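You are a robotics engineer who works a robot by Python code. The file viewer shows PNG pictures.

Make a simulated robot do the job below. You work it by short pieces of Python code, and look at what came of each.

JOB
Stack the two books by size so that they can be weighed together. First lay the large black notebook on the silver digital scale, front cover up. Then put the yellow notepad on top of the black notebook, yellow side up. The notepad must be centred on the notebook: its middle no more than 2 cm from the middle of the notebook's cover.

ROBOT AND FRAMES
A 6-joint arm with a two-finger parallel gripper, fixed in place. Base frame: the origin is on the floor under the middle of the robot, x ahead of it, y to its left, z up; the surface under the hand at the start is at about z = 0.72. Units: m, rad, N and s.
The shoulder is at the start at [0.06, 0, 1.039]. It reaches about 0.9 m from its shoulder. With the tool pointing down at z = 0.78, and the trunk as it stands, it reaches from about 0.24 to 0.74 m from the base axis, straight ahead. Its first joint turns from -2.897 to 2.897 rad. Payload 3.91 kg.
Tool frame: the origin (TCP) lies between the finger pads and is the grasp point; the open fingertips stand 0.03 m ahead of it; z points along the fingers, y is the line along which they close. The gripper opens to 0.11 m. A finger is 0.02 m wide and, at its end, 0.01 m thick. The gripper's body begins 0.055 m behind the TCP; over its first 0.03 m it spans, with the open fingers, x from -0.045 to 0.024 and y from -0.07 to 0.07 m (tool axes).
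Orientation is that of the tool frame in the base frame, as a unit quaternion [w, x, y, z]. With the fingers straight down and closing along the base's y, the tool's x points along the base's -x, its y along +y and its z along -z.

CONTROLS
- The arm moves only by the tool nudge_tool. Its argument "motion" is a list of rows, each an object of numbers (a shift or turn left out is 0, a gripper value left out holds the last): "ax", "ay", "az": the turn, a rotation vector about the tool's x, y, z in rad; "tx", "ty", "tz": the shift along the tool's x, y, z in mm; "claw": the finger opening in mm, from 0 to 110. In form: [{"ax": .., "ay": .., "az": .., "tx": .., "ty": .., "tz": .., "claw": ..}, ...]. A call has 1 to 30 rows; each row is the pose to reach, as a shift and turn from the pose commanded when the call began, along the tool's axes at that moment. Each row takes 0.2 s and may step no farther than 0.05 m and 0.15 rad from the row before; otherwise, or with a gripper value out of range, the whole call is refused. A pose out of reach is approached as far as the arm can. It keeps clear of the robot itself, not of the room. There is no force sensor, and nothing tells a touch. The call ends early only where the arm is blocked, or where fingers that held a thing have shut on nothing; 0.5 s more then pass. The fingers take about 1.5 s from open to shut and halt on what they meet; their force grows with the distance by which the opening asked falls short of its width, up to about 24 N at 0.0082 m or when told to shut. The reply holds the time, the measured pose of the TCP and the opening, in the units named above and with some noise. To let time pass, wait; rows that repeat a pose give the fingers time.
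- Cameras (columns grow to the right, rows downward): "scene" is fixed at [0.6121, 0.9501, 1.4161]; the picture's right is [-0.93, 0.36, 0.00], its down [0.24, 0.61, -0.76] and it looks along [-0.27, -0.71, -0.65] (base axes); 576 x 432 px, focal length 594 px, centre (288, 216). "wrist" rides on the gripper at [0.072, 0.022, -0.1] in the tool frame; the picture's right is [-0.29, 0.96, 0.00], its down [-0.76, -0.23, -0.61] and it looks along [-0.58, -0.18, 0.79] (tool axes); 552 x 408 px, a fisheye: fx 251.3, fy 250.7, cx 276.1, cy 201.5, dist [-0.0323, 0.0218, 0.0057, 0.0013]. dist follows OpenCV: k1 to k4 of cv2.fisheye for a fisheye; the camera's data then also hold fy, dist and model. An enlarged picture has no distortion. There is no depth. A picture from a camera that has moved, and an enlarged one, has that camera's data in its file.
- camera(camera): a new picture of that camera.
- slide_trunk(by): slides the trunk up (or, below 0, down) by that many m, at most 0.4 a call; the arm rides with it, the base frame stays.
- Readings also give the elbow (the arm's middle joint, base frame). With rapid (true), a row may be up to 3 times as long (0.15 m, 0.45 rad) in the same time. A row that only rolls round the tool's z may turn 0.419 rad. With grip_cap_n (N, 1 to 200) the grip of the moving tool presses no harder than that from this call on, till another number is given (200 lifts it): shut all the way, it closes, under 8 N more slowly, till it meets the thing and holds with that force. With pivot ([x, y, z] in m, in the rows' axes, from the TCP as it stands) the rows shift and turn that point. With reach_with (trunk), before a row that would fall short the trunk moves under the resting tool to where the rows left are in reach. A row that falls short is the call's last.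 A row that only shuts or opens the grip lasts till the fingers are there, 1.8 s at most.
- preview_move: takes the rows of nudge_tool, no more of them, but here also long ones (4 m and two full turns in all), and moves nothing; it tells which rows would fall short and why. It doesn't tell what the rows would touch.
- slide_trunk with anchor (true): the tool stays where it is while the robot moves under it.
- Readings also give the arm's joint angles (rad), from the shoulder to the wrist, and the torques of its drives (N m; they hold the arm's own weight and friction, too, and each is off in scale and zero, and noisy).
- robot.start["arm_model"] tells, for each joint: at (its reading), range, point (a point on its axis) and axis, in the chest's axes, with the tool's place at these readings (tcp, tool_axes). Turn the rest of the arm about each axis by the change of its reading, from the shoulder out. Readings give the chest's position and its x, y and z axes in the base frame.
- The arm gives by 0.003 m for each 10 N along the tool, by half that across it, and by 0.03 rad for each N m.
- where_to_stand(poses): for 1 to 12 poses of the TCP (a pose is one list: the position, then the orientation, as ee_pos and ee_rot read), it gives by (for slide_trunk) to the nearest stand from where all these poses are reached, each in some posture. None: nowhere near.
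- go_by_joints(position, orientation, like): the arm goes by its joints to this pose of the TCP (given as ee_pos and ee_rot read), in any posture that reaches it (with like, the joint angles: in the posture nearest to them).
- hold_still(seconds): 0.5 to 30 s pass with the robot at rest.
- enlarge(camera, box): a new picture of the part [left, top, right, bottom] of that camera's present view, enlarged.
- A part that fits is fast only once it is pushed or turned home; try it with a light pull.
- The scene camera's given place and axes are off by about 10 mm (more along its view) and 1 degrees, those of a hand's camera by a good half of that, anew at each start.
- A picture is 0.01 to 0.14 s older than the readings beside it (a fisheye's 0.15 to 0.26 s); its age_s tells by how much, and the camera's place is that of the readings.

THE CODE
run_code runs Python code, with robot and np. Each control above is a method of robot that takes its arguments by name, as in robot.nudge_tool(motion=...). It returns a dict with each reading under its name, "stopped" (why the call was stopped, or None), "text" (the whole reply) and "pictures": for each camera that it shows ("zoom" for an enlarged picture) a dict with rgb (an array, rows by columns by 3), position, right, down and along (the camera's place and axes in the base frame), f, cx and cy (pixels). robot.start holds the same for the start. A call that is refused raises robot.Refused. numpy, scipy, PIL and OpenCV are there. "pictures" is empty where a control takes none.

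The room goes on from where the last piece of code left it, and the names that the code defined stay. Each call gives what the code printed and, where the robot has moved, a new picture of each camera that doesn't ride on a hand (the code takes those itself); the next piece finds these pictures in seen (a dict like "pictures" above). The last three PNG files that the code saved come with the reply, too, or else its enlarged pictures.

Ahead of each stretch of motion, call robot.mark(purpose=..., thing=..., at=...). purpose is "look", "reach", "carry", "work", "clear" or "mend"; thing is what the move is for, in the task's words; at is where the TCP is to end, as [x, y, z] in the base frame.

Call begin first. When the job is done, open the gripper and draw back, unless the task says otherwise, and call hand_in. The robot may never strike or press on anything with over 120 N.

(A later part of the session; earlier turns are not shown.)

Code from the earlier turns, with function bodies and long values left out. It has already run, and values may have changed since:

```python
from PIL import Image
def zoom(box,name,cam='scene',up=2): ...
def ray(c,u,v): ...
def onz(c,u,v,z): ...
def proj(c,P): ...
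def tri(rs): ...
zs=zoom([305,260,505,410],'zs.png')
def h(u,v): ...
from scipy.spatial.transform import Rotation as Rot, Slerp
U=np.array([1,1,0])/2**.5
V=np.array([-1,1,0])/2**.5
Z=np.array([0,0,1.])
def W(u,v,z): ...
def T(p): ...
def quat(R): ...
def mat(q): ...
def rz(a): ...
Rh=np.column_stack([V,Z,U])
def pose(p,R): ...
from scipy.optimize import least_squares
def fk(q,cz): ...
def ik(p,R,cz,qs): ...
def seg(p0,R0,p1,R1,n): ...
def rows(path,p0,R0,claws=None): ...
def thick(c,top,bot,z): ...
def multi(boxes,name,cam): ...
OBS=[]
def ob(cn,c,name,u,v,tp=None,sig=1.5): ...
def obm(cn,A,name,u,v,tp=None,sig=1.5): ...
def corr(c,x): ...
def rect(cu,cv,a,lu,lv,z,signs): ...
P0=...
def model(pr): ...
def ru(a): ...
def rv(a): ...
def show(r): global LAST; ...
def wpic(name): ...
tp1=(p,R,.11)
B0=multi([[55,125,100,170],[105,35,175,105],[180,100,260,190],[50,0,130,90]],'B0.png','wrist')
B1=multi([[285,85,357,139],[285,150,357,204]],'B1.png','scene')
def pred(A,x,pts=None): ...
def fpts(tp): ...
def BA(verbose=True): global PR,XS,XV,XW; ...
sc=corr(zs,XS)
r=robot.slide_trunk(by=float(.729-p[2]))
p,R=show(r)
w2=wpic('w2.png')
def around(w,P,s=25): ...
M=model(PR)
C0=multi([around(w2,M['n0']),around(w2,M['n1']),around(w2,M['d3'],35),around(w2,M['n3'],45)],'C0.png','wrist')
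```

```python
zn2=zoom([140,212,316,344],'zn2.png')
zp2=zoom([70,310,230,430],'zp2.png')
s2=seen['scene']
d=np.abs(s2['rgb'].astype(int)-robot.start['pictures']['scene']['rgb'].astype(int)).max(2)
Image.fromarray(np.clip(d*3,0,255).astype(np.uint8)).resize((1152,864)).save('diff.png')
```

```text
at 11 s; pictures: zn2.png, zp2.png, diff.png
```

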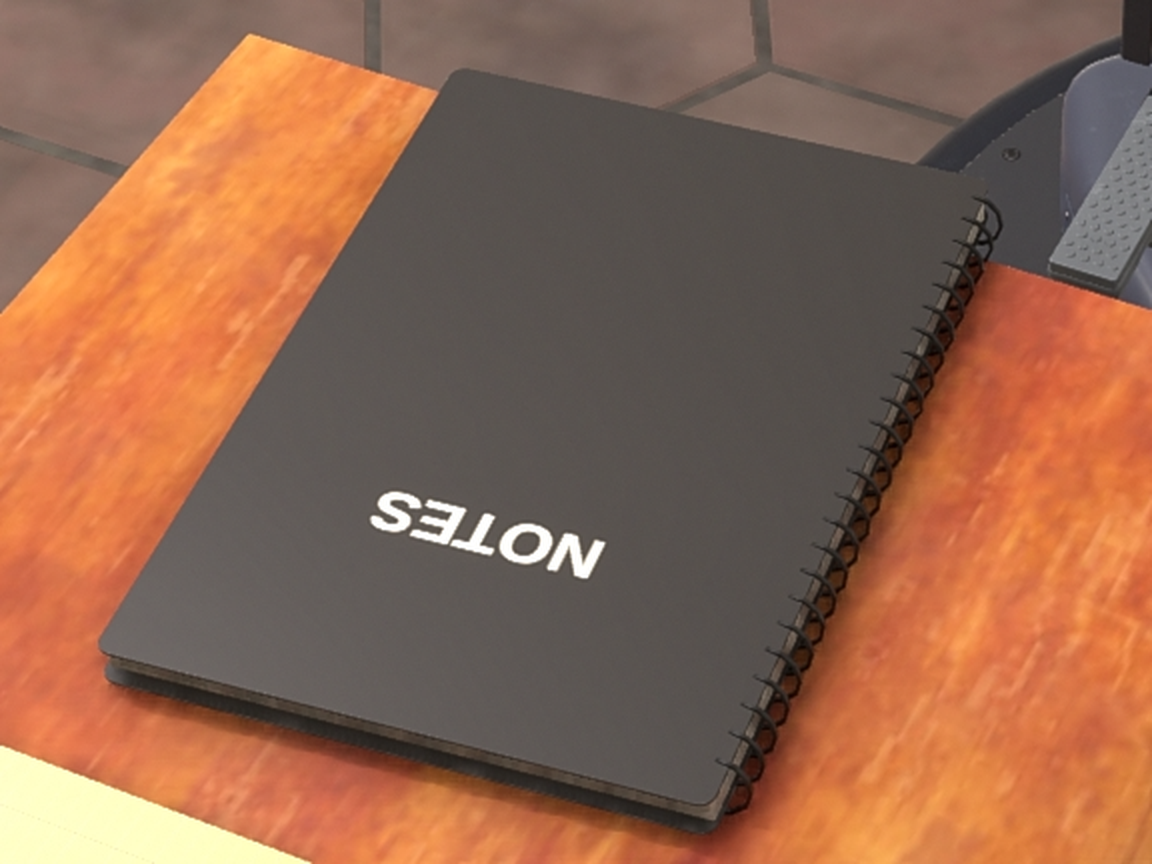

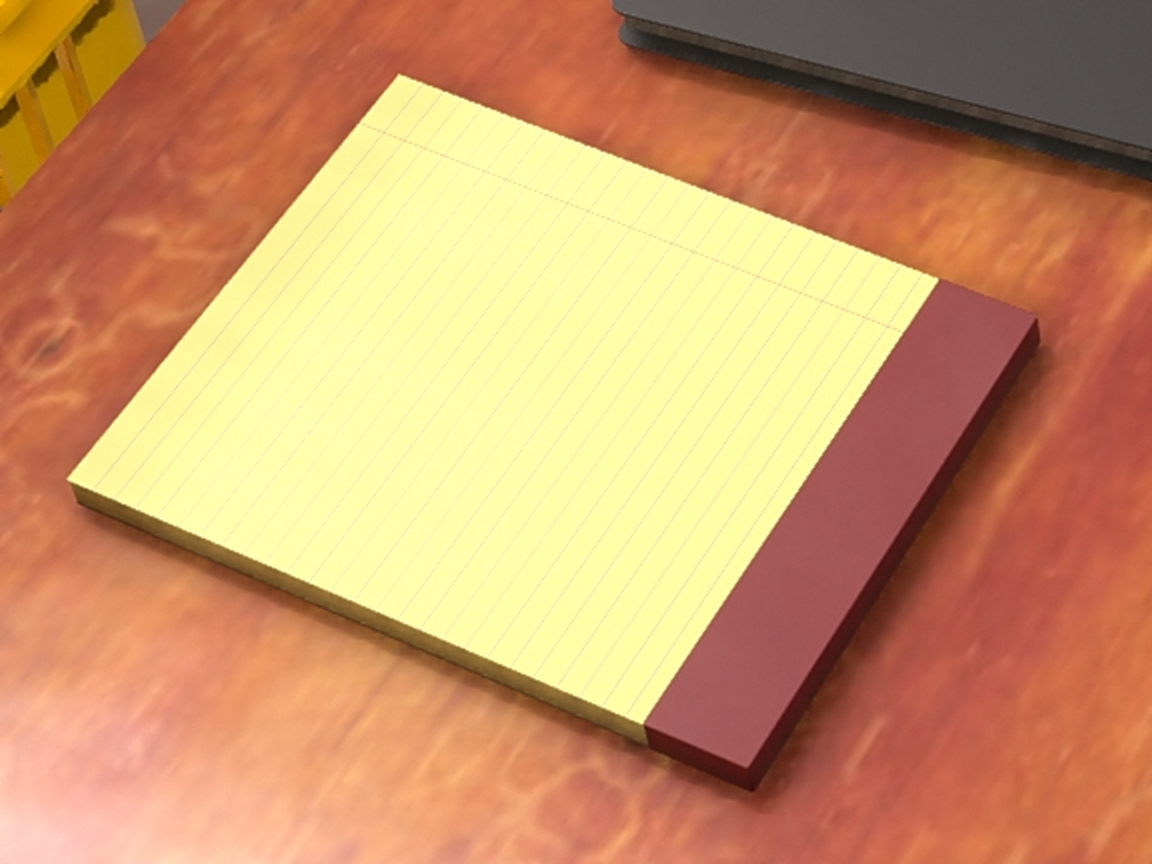

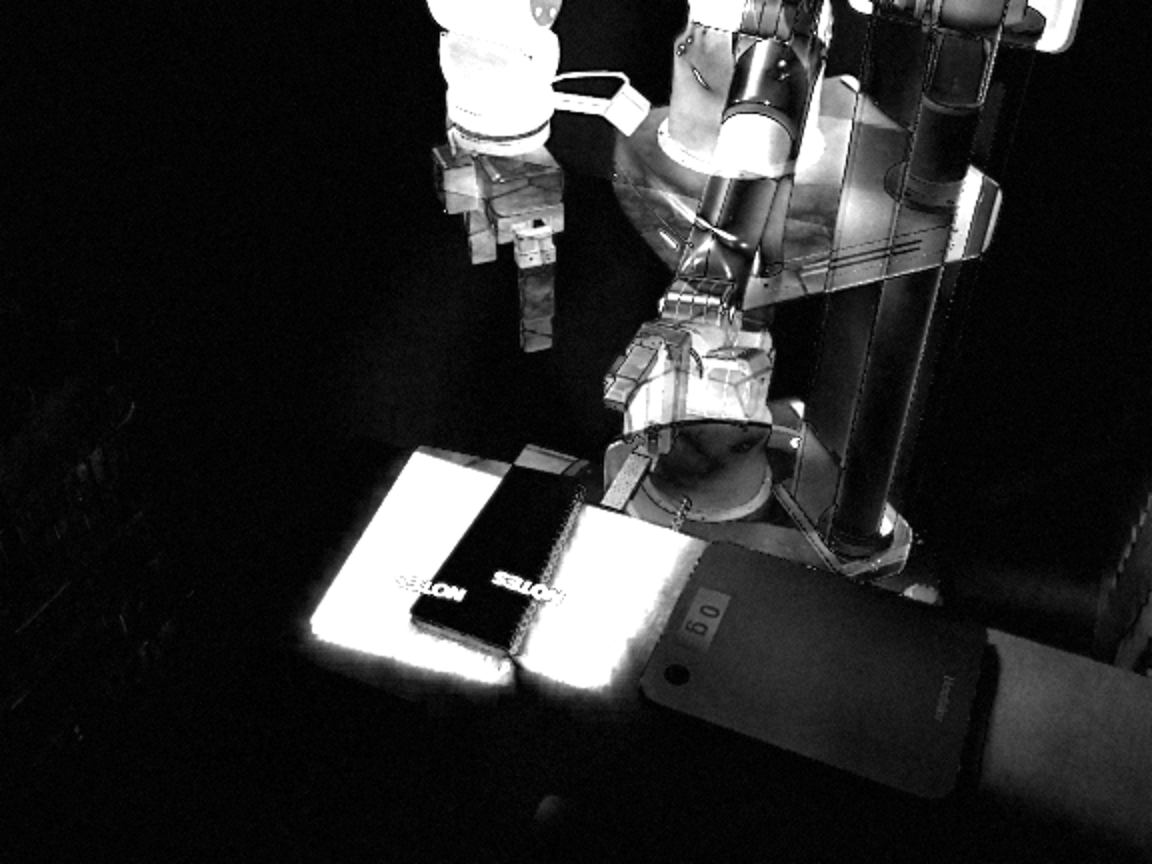

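```python
c=corr(zn2,XS); zt=PR['zt']
N=[T(onz(c,*h(*p_),zt+PR['nt'])) for p_ in [(456,65),(991,179),(714,808),(94,652)]]
for i in range(4): print(N[i],np.linalg.norm(N[i]-N[(i+1)%4]),np.degrees(np.arctan2(*(N[(i+1)%4]-N[i])[[1,0]])))
print(np.mean(N,0))
print('edge',[T(onz(c,*h(*p_),zt)) for p_ in [(248,34),(438,92),(992,263),(1150,310)]])
# heights from the wrist camera: table edge
def onu(c,u,v,uu):
    o,d=ray(c,u,v); return o+d*(uu-o@U)/(d@U)
print([T(onu(corr(C0[1],XW),u-552,v,PR['tu'])) for u,v in [(586,2),(765,548)]])
print([T(onu(corr(C0[3],XW),u-552,v-552,N[1][0])) for u,v in [(692,958),(760,935)]])
print([T(onu(corr(C0[2],XW),u,v-552,.455)) for u,v in [(150,556),(178,556),(188,556)]])
```

```text
[ 0.4397 -0.1921  0.7349] 0.14674732700357287 96.21947989224375
[ 0.4238 -0.0462  0.7349] 0.20836984135384626 6.306925060128681
[ 0.6309 -0.0233  0.7349] 0.14701762794309695 -83.63757943436477
[ 0.6472 -0.1695  0.7349] 0.20873638128309133 -173.76729749963766
[ 0.5354 -0.1078  0.7349]
edge [array([ 0.4403, -0.2564,  0.7239]), array([ 0.4404, -0.1981,  0.7239]), array([ 0.4414, -0.0384,  0.7239]), array([0.4411, 0.0043, 0.7239])]
[array([0.4402, 0.0637, 0.7196]), array([0.4402, 0.0245, 0.719 ])]
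[array([ 0.4238, -0.0358,  0.7211]), array([ 0.4238, -0.0352,  0.7306])]
[array([0.455 , 0.0845, 0.7318]), array([0.455 , 0.0836, 0.735 ]), array([0.455 , 0.0832, 0.7362])]
at 11 s; pictures: none, as the robot has not moved
```

```python
D0=multi([[150,150,320,300],[20,180,140,300],[130,0,270,130],[255,115,315,175]],'D0.png','wrist')
im=np.array(Image.open('D0.png')).astype(float); Image.fromarray((255*(im/255)**.6).astype(np.uint8)).save('D0.png')
im=np.array(Image.open('w1.png')).astype(float); Image.fromarray((255*(im/255)**.6).astype(np.uint8)).save('w1g.png')
```

```text
D0.png 552 552
at 11 s; pictures: D0.png, w1g.png
```

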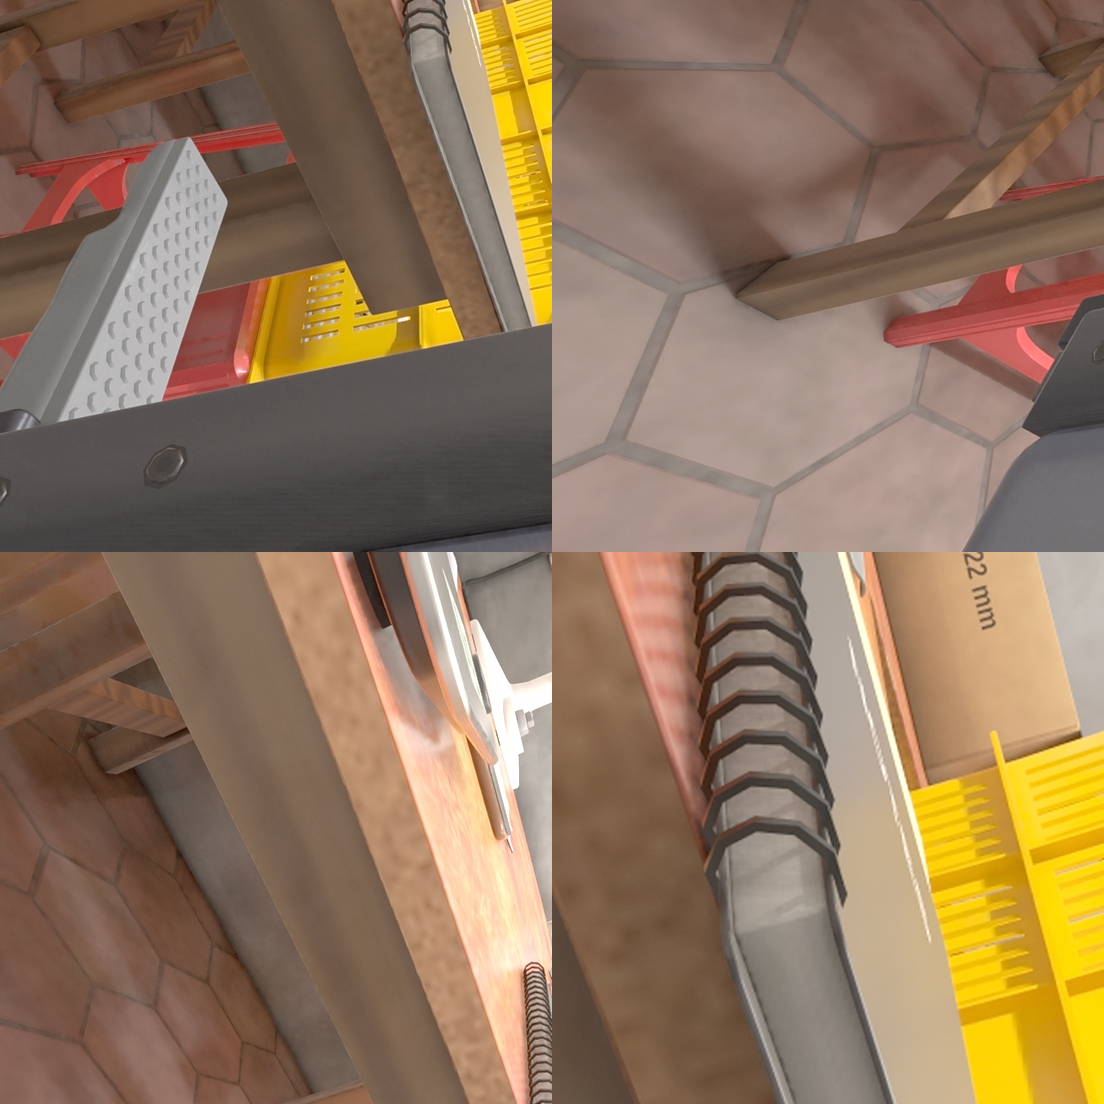

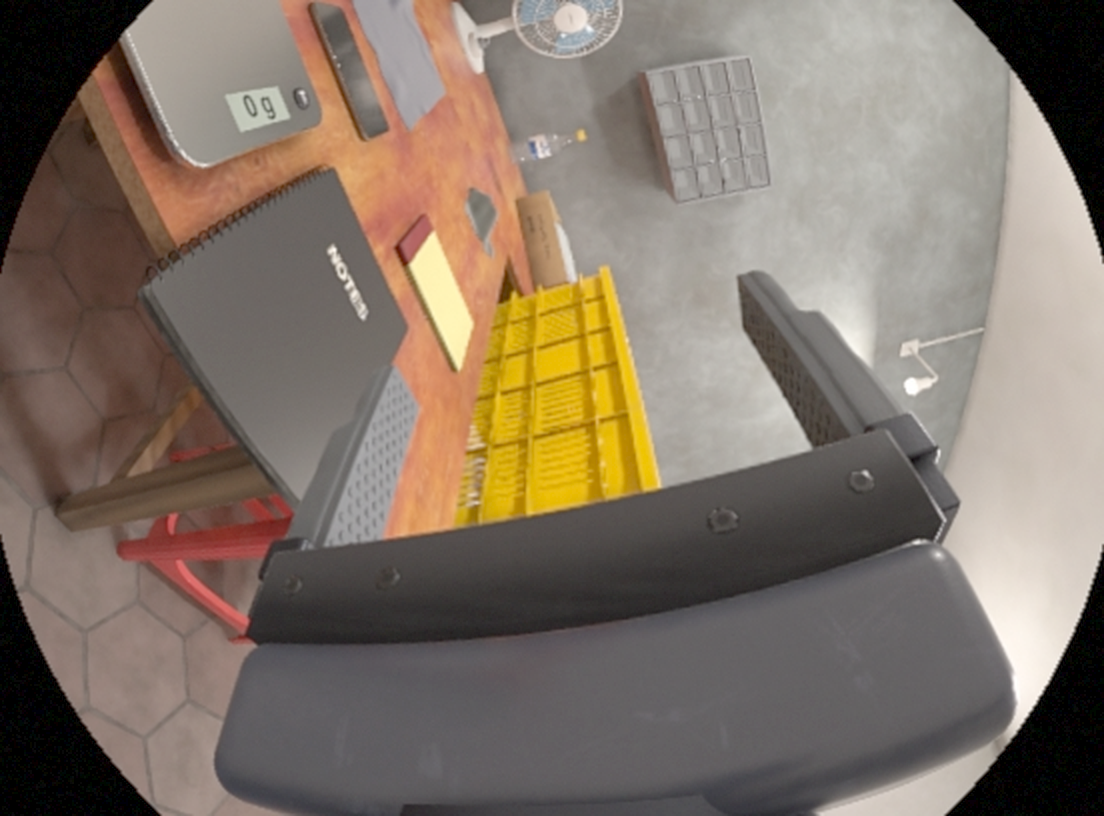

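```python
c0,c1,c2,c3=[corr(x,XW) for x in D0]
print('leg foot',[T(onz(c1,u-552,v,0)) for u,v in [(736,296),(779,261),(778,320)]])
for uu in (.441,.46,.47,.48,.49):
    print(uu,'rail bottom',T(onu(c0,372,314,uu)),T(onu(c0,216,2,uu)),T(onu(c2,104,2,uu)),'leg',T(onu(c0,344,258,uu)),T(onu(c0,315,200,uu)))
print('top underside',T(onu(c0,446,300,.4407)),T(onu(c2,256,2,.4407)))
print('nb corner',T(onu(c3,721-552,942-552,.4245)),T(onu(c3,839-552,912-552,.4245)))
for u,v in [(503,330),(533,322),(455,188),(490,180)]:
    o,d=ray(c0,u,v); n=rz(6.3)@U; P=o+d*((W(*N[1])-o)@n)/(d@n); print(T(P))
print('rail in w1',[T(onu(corr(B0[3],XW),735-552,972-552,uu)) for uu in (.45,.46,.47,.48)])
```

```text
leg foot [array([ 0.5502, -0.1539, -0.    ]), array([ 0.5935, -0.153 ,  0.    ]), array([ 0.5487, -0.1957,  0.    ])]
0.441 rail bottom [ 0.441  -0.1363  0.6747] [ 0.441  -0.0102  0.6746] [0.441  0.1137 0.6757] leg [ 0.441  -0.1069  0.6747] [ 0.441  -0.0803  0.6746]
0.46 rail bottom [ 0.46   -0.1554  0.6672] [ 0.46  -0.016  0.667] [0.46   0.1208 0.6683] leg [ 0.46   -0.1229  0.6672] [ 0.46   -0.0935  0.6671]
0.47 rail bottom [ 0.47   -0.1654  0.6632] [ 0.47   -0.0191  0.6631] [0.47   0.1246 0.6644] leg [ 0.47   -0.1313  0.6632] [ 0.47   -0.1004  0.6632]
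0.48 rail bottom [ 0.48   -0.1754  0.6593] [ 0.48   -0.0222  0.6591] [0.48   0.1283 0.6605] leg [ 0.48   -0.1397  0.6593] [ 0.48   -0.1073  0.6592]
0.49 rail bottom [ 0.49   -0.1855  0.6554] [ 0.49   -0.0253  0.6552] [0.49   0.132  0.6566] leg [ 0.49   -0.1481  0.6553] [ 0.49   -0.1143  0.6553]
top underside [ 0.4407 -0.1371  0.7029] [0.4407 0.1048 0.7051]
nb corner [ 0.4245 -0.0353  0.7205] [ 0.4245 -0.0355  0.7313]
[ 0.4356 -0.1533  0.7199]
[ 0.4355 -0.1522  0.7313]
[ 0.4274 -0.0789  0.7213]
[ 0.4274 -0.0791  0.7319]
rail in w1 [array([0.45  , 0.1283, 0.6917]), array([0.46  , 0.1326, 0.6809]), array([0.47  , 0.1369, 0.67  ]), array([0.48  , 0.1412, 0.6591])]
at 11 s; pictures: none, as the robot has not moved
```

```python
CMD=[W(.360,-.034,.7288),Rh.copy()]
def ease(n): t=np.arange(1,n+1)/n; return t*t*(3-2*t)
def curve(ps,R1,n,R0=None,rot=(0,1)):
    # bezier from CMD through control points ps
    R0=CMD[1] if R0 is None else R0
    sl=Slerp([0,1],Rot.from_matrix([R0,R1])); out=[]
    for t in ease(n):
        P=[CMD[0]]+list(ps)
        while len(P)>1: P=[a+(b-a)*t for a,b in zip(P[:-1],P[1:])]
        out.append((P[0],sl(float(np.clip((t-rot[0])/(rot[1]-rot[0]),0,1))).as_matrix()))
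    return out
def prev(path,claws=None):
    t=robot.preview_move(motion=rows(path,CMD[0],CMD[1],claws))['text']; print(t); return t.startswith('every')
def go(path,claws=None,**kw):
    r=robot.nudge_tool(motion=rows(path,CMD[0],CMD[1],claws),**kw)
    CMD[0],CMD[1]=path[-1][0].copy(),path[-1][1].copy()
    p,R=show(r); print('  err mm',T(p-CMD[0])*1000,'rot',T(Rot.from_matrix(R@CMD[1].T).as_rotvec()), list(r['pictures']))
    if r['stopped']: print(r['text'])
    return p,R
a=rz(6.3)@U; E=W(.4318,-.1192,.7315); Cc=E+.058*a
Rdrag=rz(6.3)@rv(8)@Rh
tcp=Cc-Rdrag@np.array([0,.055,.0295])
path=curve([tcp+.025*Z-.04*a,tcp+.02*Z,tcp-.001*Z],Rdrag,12,rot=(0,.8))
q=np.array(LAST['joint angles']);cz=LAST['chest position'][2]
Rg=rz(6.3)@Rh; g=E-.033*a; g[2]=.726
full=path+[(tcp-.033*a,Rdrag),(g,Rg),(g+.045*Z,Rg)]+seg(g+.045*Z,Rg,W(.418,.195,.765),Rh,8)+[(W(.418,.195,.744),Rh),(W(.375,.195,.744),Rh)]
for pp,RR in full:
    q,e=ik(pp,RR,cz,q); print(T(pp),q)
if prev(full):
    robot.mark(purpose='mend',thing='large black notebook',at=[float(x) for x in tcp])
    p,R=go(path)
    w3=wpic('w3.png'); E0=multi([[345,115,425,195]],'E0.png','wrist')
```

```text
[ 0.3631 -0.039   0.7275] [-0.8104 -0.3938  0.      2.4458  0.0489 -0.4771  1.5268]
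[ 0.3716 -0.0519  0.724 ] [-0.6938 -0.349   0.      2.4319 -0.2102 -0.5074  1.7526]
[ 0.3838 -0.0686  0.7193] [-0.5674 -0.2794  0.      2.4046 -0.4525 -0.5724  1.9502]
[ 0.3981 -0.0851  0.7142] [-0.4685 -0.1999  0.      2.3653 -0.6159 -0.6392  2.0682]
[ 0.4128 -0.0987  0.7089] [-0.4053 -0.1255  0.      2.3205 -0.7201 -0.6851  2.1344]
[ 0.4263 -0.1082  0.7038] [-0.3709 -0.0643  0.      2.2775 -0.7903 -0.7088  2.1764]
[ 0.4373 -0.1136  0.6988] [-0.3548 -0.0179  0.      2.2419 -0.8415 -0.7179  2.2071]
[ 0.4452 -0.1161  0.6938] [-0.3479  0.0151  0.      2.2165 -0.8813 -0.7204  2.2314]
[ 0.45   -0.1168  0.6889] [-0.3482  0.0393  0.      2.2057 -0.8885 -0.7255  2.2294]
[ 0.4522 -0.1169  0.6846] [-0.3518  0.0571  0.      2.207  -0.8678 -0.7355  2.2047]
[ 0.4528 -0.1169  0.6814] [-0.353   0.0675  0.      2.2103 -0.855  -0.7438  2.1884]
[ 0.4528 -0.1169  0.6801] [-0.3531  0.0711  0.      2.2119 -0.8506 -0.7472  2.1824]
[ 0.42   -0.1205  0.6811] [-0.2692 -0.0118  0.      2.2837 -0.955  -0.7904  2.2518]
[ 0.399  -0.1228  0.726 ] [-0.1959 -0.1187  0.      2.3015 -0.9724 -0.8931  2.313 ]
[ 0.399  -0.1228  0.771 ] [-0.1961 -0.2252  0.      2.2107 -1.125  -0.7941  2.5419]
[ 0.4014 -0.0831  0.7702] [-0.4165 -0.2877  0.      2.2503 -0.9215 -0.598   2.3977]
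[ 0.4037 -0.0434  0.7695] [-0.6737 -0.3166  0.      2.2684 -0.4871 -0.4245  2.0198]
[ 0.4061 -0.0036  0.7688] [-0.9391 -0.3036  0.      2.2639  0.2215 -0.3971  1.3658]
[0.4085 0.0361 0.768 ] [-1.1785 -0.2519  0.      2.237   0.7193 -0.5276  0.923 ]
[0.4109 0.0758 0.7672] [-1.3739 -0.1737  0.      2.1898  0.9568 -0.6901  0.7408]
[0.4132 0.1155 0.7665] [-1.5254 -0.0818  0.      2.1247  1.0874 -0.8306  0.662 ]
[0.4156 0.1553 0.7658] [-1.6413  0.0154  0.      2.0446  1.1748 -0.9419  0.6187]
[0.418 0.195 0.765] [-1.7305  0.1134  0.      1.9516  1.2417 -1.0285  0.5857]
[0.418 0.195 0.744] [-1.7306  0.1531  0.      1.9858  1.2011 -1.0539  0.666 ]
[0.375 0.195 0.744] [-1.86    0.0921  0.      2.05    1.287  -1.1581  0.6303]
would fall short: row 2, 3, 4, 5, 6, 7, 8, 9, 10, 11, 12, 13, 14, 15, 16, 17 (row 2: the arm would meet the robot's body; short by 0.005 m and 0.0 rad; another posture of the arm reaches the last pose; with reach_with the robot looks for a place from which the rows are in reach)
at 11 s; pictures: scene
```

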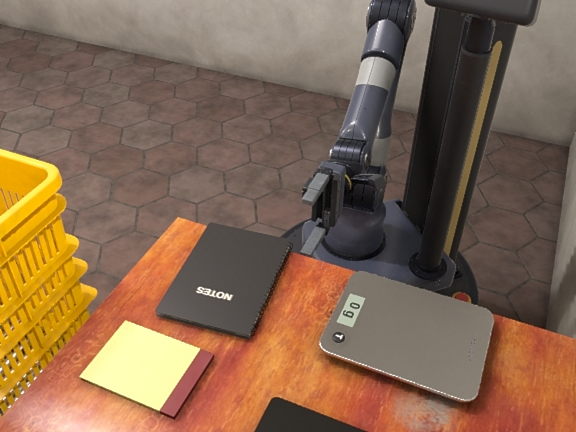

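```python
path=curve([CMD[0]+.075*U,tcp+.025*Z+.03*V,tcp+.02*Z,tcp-.001*Z],Rdrag,13,rot=(0.1,.85))
print('approach');prev(path)
base=path+[(tcp-.033*a,Rdrag)]
print('drag');prev(base)
base+=seg(tcp-.033*a,Rdrag,g,Rg,3)
print('grasp');prev(base)
for lift in (.03,.04,.05):
    print('lift',lift);prev(base+[(g+lift*Z,Rg)])
    prev(base+[(g+lift*Z,Rg)]+seg(g+lift*Z,Rg,W(.418,.195,.726+lift),Rh,8)+[(W(.418,.195,.744),Rh),(W(.375,.195,.744),Rh)])
```

```text
approach
every row is in reach
drag
every row is in reach
grasp
every row is in reach
lift 0.03
every row is in reach
would fall short: row 19, 20, 21, 22, 23, 24, 25, 26, 27, 28 (row 19: the arm would meet the robot's body; short by 0.028 m and 0.017 rad; another posture of the arm reaches the last pose; with reach_with the robot looks for a place from which the rows are in reach)
lift 0.04
every row is in reach
would fall short: row 19, 20, 21, 22, 23, 24, 25, 26, 27, 28 (row 19: the arm would meet the robot's body; short by 0.04 m and 0.017 rad; another posture of the arm reaches the last pose; with reach_with the robot looks for a place from which the rows are in reach)
lift 0.05
would fall short: row 18 (row 18: the arm would meet the robot's body; short by 0.009 m and 0.0 rad; the last pose is in reach with the trunk moved by 0.05 m; with reach_with the robot looks for a place from which the rows are in reach)
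would fall short: row 18, 19, 20, 21, 22, 23, 24, 25, 26, 27, 28 (row 18: the arm would meet the robot's body; short by 0.009 m and 0.0 rad; another posture of the arm reaches the last pose; with reach_with the robot looks for a place from which the rows are in reach)
at 11 s; pictures: scene
```

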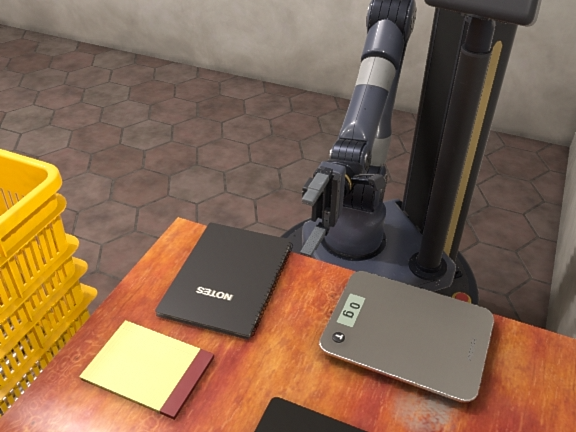

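```python
robot.mark(purpose='mend',thing='large black notebook',at=[float(x) for x in tcp])
p,R=go(path)
w3=wpic('w3.png'); E0=multi([[345,115,425,195],[290,40,450,220]],'E0.png','wrist')
```

```text
stopped None t 13.6 uvz [ 0.4528 -0.117   0.6819] w 0.1099 q [-0.349, 0.068, 0.0, 2.21, -0.852, -0.756, 2.187] tau [-0.65, -4.1, -0.1, -1.77, -0.4, 0.18, -0.07] chest [-0.0001, 0.0004, 0.5854]
  axes(uvz) x [-0.1088  0.9941  0.0019] y [0.1303 0.0124 0.9914] z [ 0.9855  0.1081 -0.1308]
  err mm [-0.0445 -0.1451  1.7591] rot [ 0.0028 -0.0082 -0.0009] []
E0.png 552 552
at 14 s; pictures: scene, w3.png, E0.png
```

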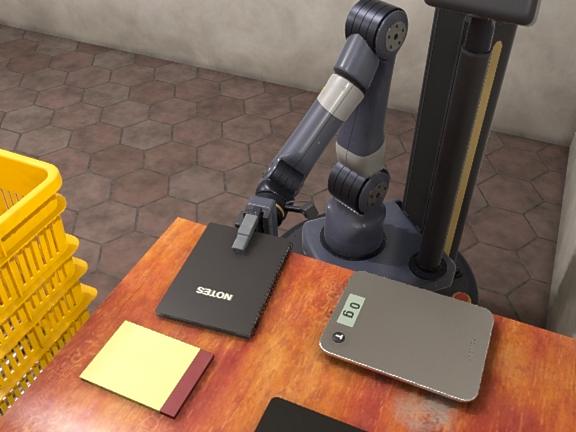

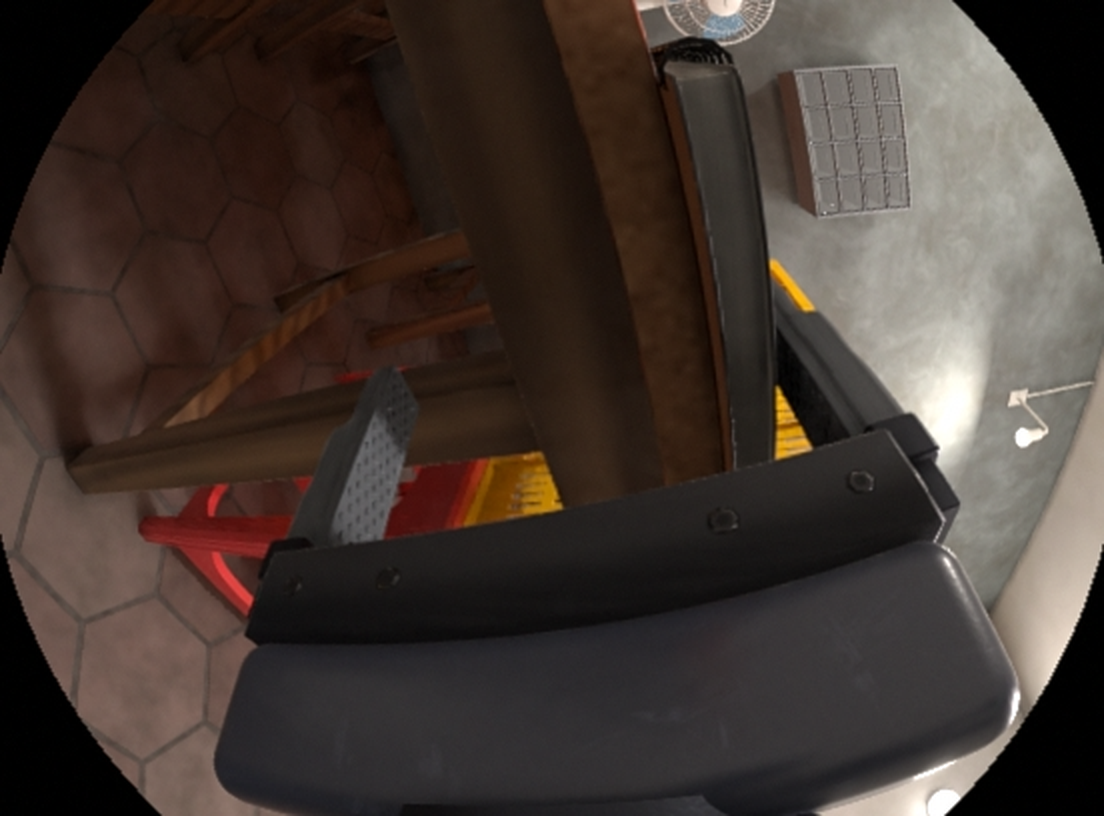

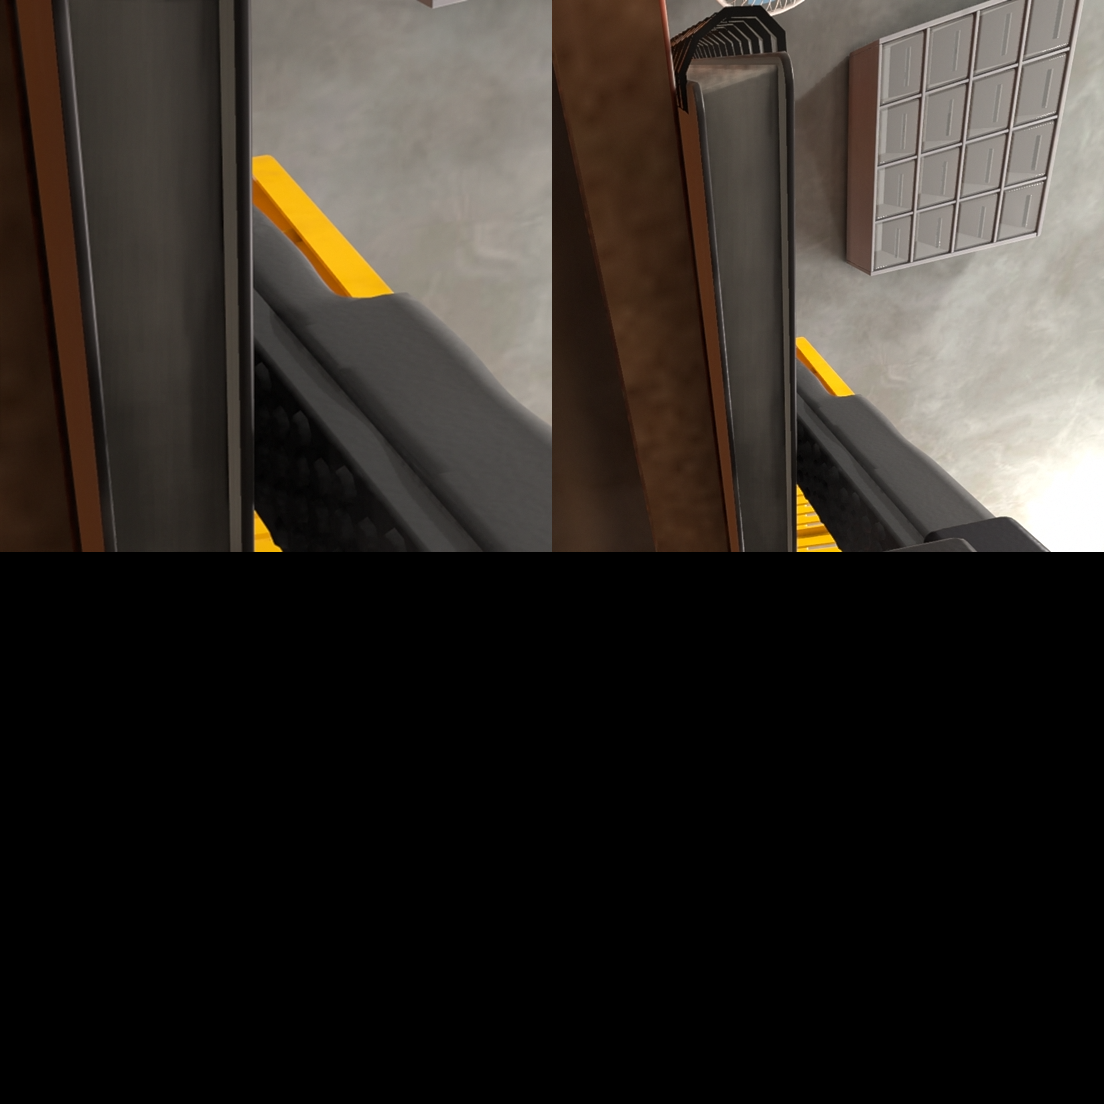

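```python
end=CMD[0]-.034*a
robot.mark(purpose='mend',thing='large black notebook',at=[float(x) for x in end])
p,R=go(curve([end],Rdrag,6))
w4=wpic('w4.png'); zn3=zoom([150,200,326,332],'zn3.png')
```

```text
stopped None t 15.0 uvz [ 0.4204 -0.123   0.6818] w 0.1099 q [-0.257, -0.01, 0.0, 2.283, -0.958, -0.81, 2.253] tau [0.66, -2.96, -0.11, -1.93, -0.28, 0.8, 0.15] chest [-0.0002, 0.0005, 0.5853]
  axes(uvz) x [-0.1107  0.9939  0.0011] y [0.1283 0.0132 0.9916] z [ 0.9855  0.1099 -0.129 ]
  err mm [ 1.4354 -2.4246  1.6591] rot [ 0.0023 -0.0101  0.0009] []
at 15 s; pictures: scene, w4.png, zn3.png
```

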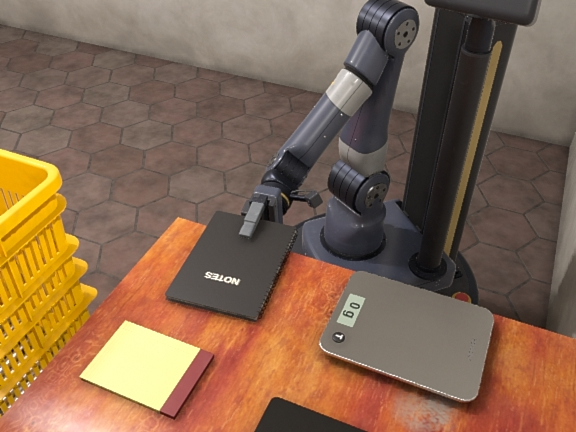

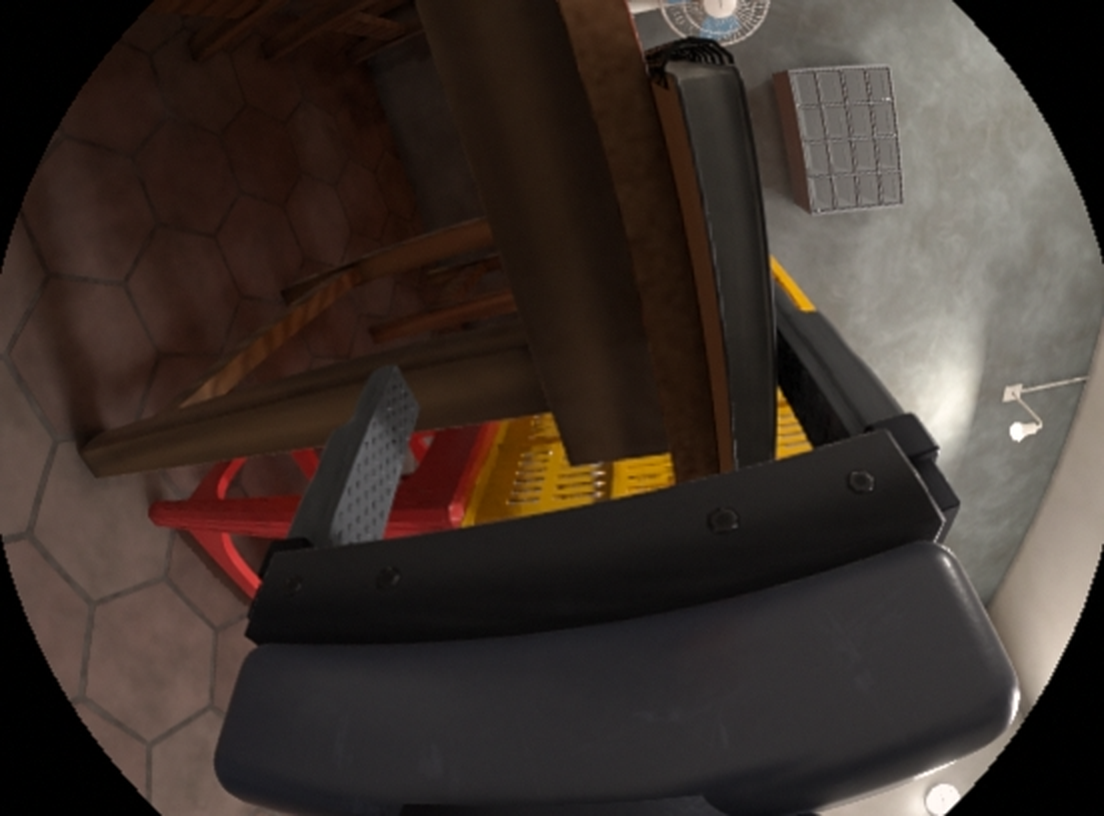

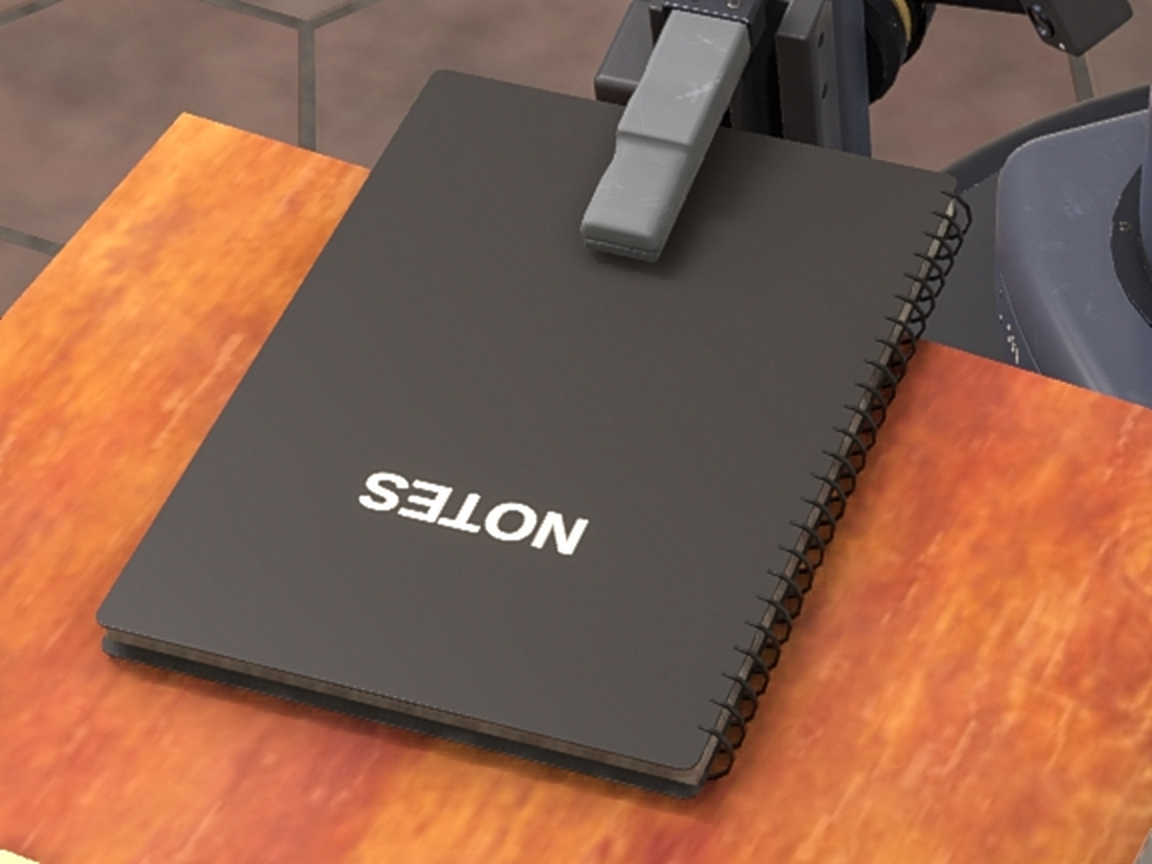

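```python
c=corr(zn3,XS)
N=[T(onz(c,*h(*p_),PR['zt']+PR['nt'])) for p_ in [(436,66),(961,177),(697,773),(92,622)]]
for i in range(4): print(N[i],np.linalg.norm(N[i]-N[(i+1)%4]),np.degrees(np.arctan2(*(N[(i+1)%4]-N[i])[[1,0]])))
Em=(N[0]+N[1])/2; ax_=(N[2]+N[3])/2-Em; yaw=np.degrees(np.arctan2(ax_[1],ax_[0])); print(Em,yaw)
assert .395<Em[0]<.403 and abs(yaw-6.3)<2
Rg=rz(yaw)@Rh; g=W(Em[0]+.001,Em[1]+.001,.7263)
path=curve([CMD[0]+.018*Z,g-.02*Z,g],Rg,7,rot=(0.05,1))
claws=[None,None,None,100,86,72,58]
path+=[(g,Rg)]; claws+=[0]
if prev(path,claws):
    robot.mark(purpose='reach',thing='large black notebook',at=[float(x) for x in g])
    p,R=go(path,claws)
    w5=wpic('w5.png'); zn4=zoom([150,190,326,322],'zn4.png')
```

```text
[ 0.4069 -0.1963  0.7349] 0.1473113102216793 95.94419043237995
[ 0.3917 -0.0498  0.7349] 0.2079843371677338 6.216529781066931
[ 0.5984 -0.0272  0.7349] 0.1474129341605652 -83.98679287949743
[ 0.6139 -0.1738  0.7349] 0.20816144672424416 -173.81164444923078
[ 0.3993 -0.123   0.7349] 6.202436670512465
every row is in reach
stopped None t 17.7 uvz [ 0.4002 -0.1235  0.7263] w 0.0128 q [-0.195, -0.12, 0.0, 2.297, -0.976, -0.892, 2.32] tau [0.17, -4.41, -0.12, -6.88, 0.54, -1.06, -0.05] chest [-0.0001, 0.0004, 0.5852]
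  axes(uvz) x [-0.1108  0.9938 -0.0005] y [0.0013 0.0006 1.    ] z [ 0.9938  0.1108 -0.0013]
  err mm [-0.0843 -1.4411  0.    ] rot [-0.0006  0.0013  0.0028] []
at 18 s; pictures: scene, w5.png, zn4.png
```

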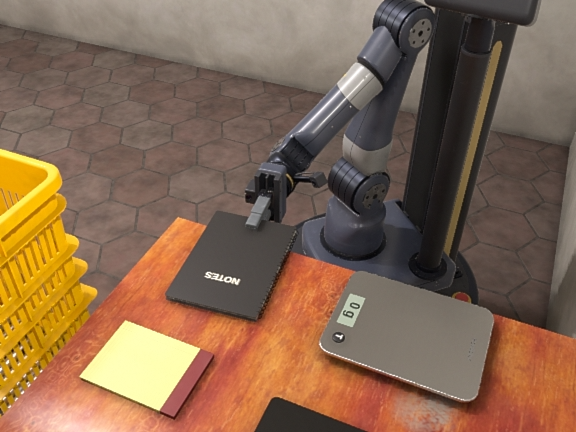

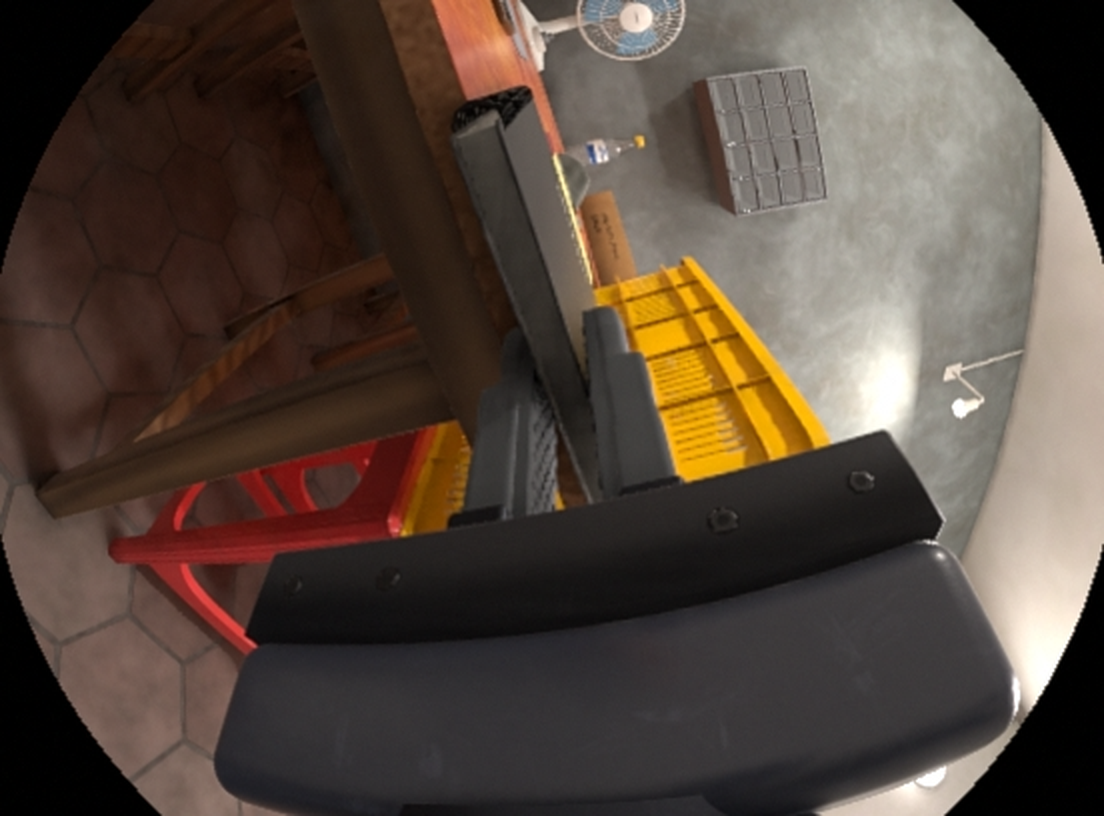

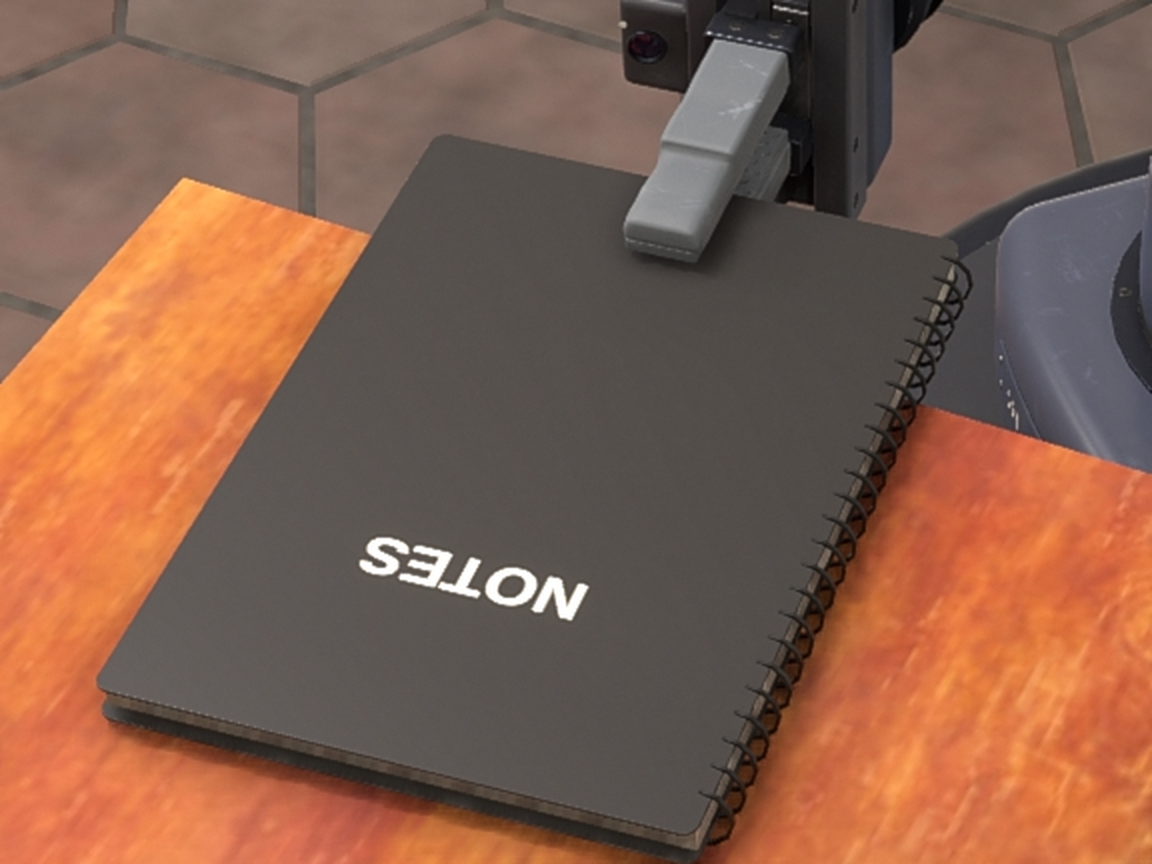

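```python
F0=robot.enlarge(camera='wrist',box=[210,30,340,200])['pictures']['zoom']
pl=W(.417,.195,.744)
robot.mark(purpose='carry',thing='large black notebook',at=[float(x) for x in pl])
r=robot.slide_trunk(by=.05); p,R=show(r); CMD[0]=CMD[0]+.05*Z
F1=robot.enlarge(camera='wrist',box=[210,30,340,200])['pictures']['zoom']
Image.fromarray(np.hstack([F0['rgb'],F1['rgb']])).save('F.png')
path=curve([W(.47,-.11,.776),W(.48,.03,.776),W(.417,.195,.78),W(.417,.195,.765)],Rh,16)
prev(path)
print([T(x[0]) for x in path])
```

```text
stopped None t 18.9 uvz [ 0.4002 -0.124   0.7758] w 0.0128 q [-0.195, -0.12, 0.0, 2.295, -0.981, -0.887, 2.321] tau [0.04, -6.91, -0.24, -8.31, 0.71, -1.34, 0.11] chest [0.0002, 0.0009, 0.6336]
  axes(uvz) x [-0.1122  0.9937 -0.0027] y [0.0032 0.0031 1.    ] z [ 0.9937  0.1121 -0.0035]
every row is in reach
[array([ 0.4034, -0.1214,  0.7763]), array([ 0.4116, -0.1186,  0.7763]), array([ 0.423 , -0.1114,  0.7762]), array([ 0.435 , -0.0974,  0.7762]), array([ 0.4455, -0.075 ,  0.7762]), array([ 0.4525, -0.0439,  0.7763]), array([ 0.4549, -0.0055,  0.7764]), array([0.4528, 0.0371, 0.7763]), array([0.447, 0.08 , 0.776]), array([0.4391, 0.1191, 0.7752]), array([0.431 , 0.151 , 0.7739]), array([0.4242, 0.1737, 0.7719]), array([0.4198, 0.1872, 0.7696]), array([0.4177, 0.1932, 0.7674]), array([0.417 , 0.1949, 0.7657]), array([0.417, 0.195, 0.765])]
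at 19 s; pictures: scene, F.png
```

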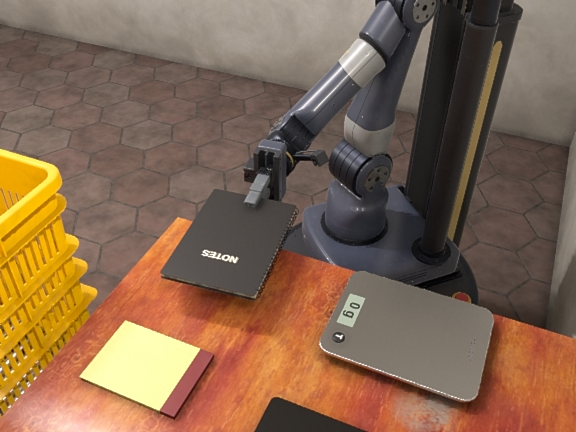

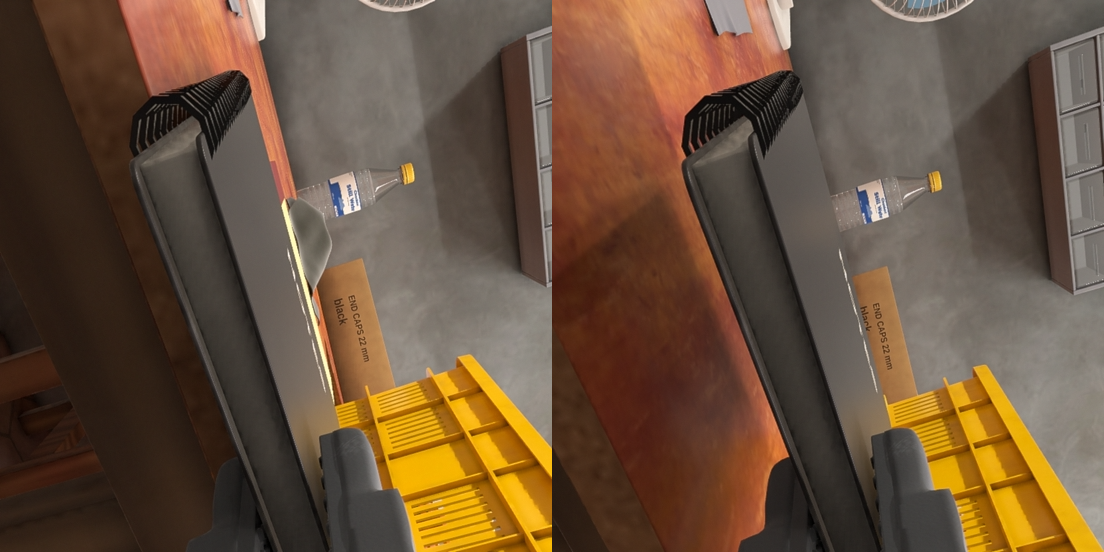

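```python
path=curve([W(.47,-.11,.776),W(.48,.03,.776),W(.416,.195,.782),W(.416,.195,.757)],Rh,18)
if prev(path):
    p,R=go(path)
    w6=wpic('w6.png'); zs2=zoom([305,245,521,407],'zs2.png')
    G0=multi([[170,20,330,220],[190,110,290,210]],'G0.png','wrist')
```

```text
every row is in reach
stopped None t 23.5 uvz [0.4156 0.1953 0.7577] w 0.0128 q [-1.738, 0.222, 0.0, 2.04, 1.148, -1.108, 0.792] tau [0.29, -15.2, -0.13, -7.21, -0.92, -1.32, 0.05] chest [0.0, 0.0012, 0.6336]
  axes(uvz) x [ 0.0021  1.     -0.0018] y [0.0008 0.0018 1.    ] z [ 1.     -0.0021 -0.0008]
  err mm [-0.3626  0.3029  0.7   ] rot [-0.0018  0.0008 -0.0021] []
G0.png 552 552
at 24 s; pictures: scene, w6.png, zs2.png, G0.png
```

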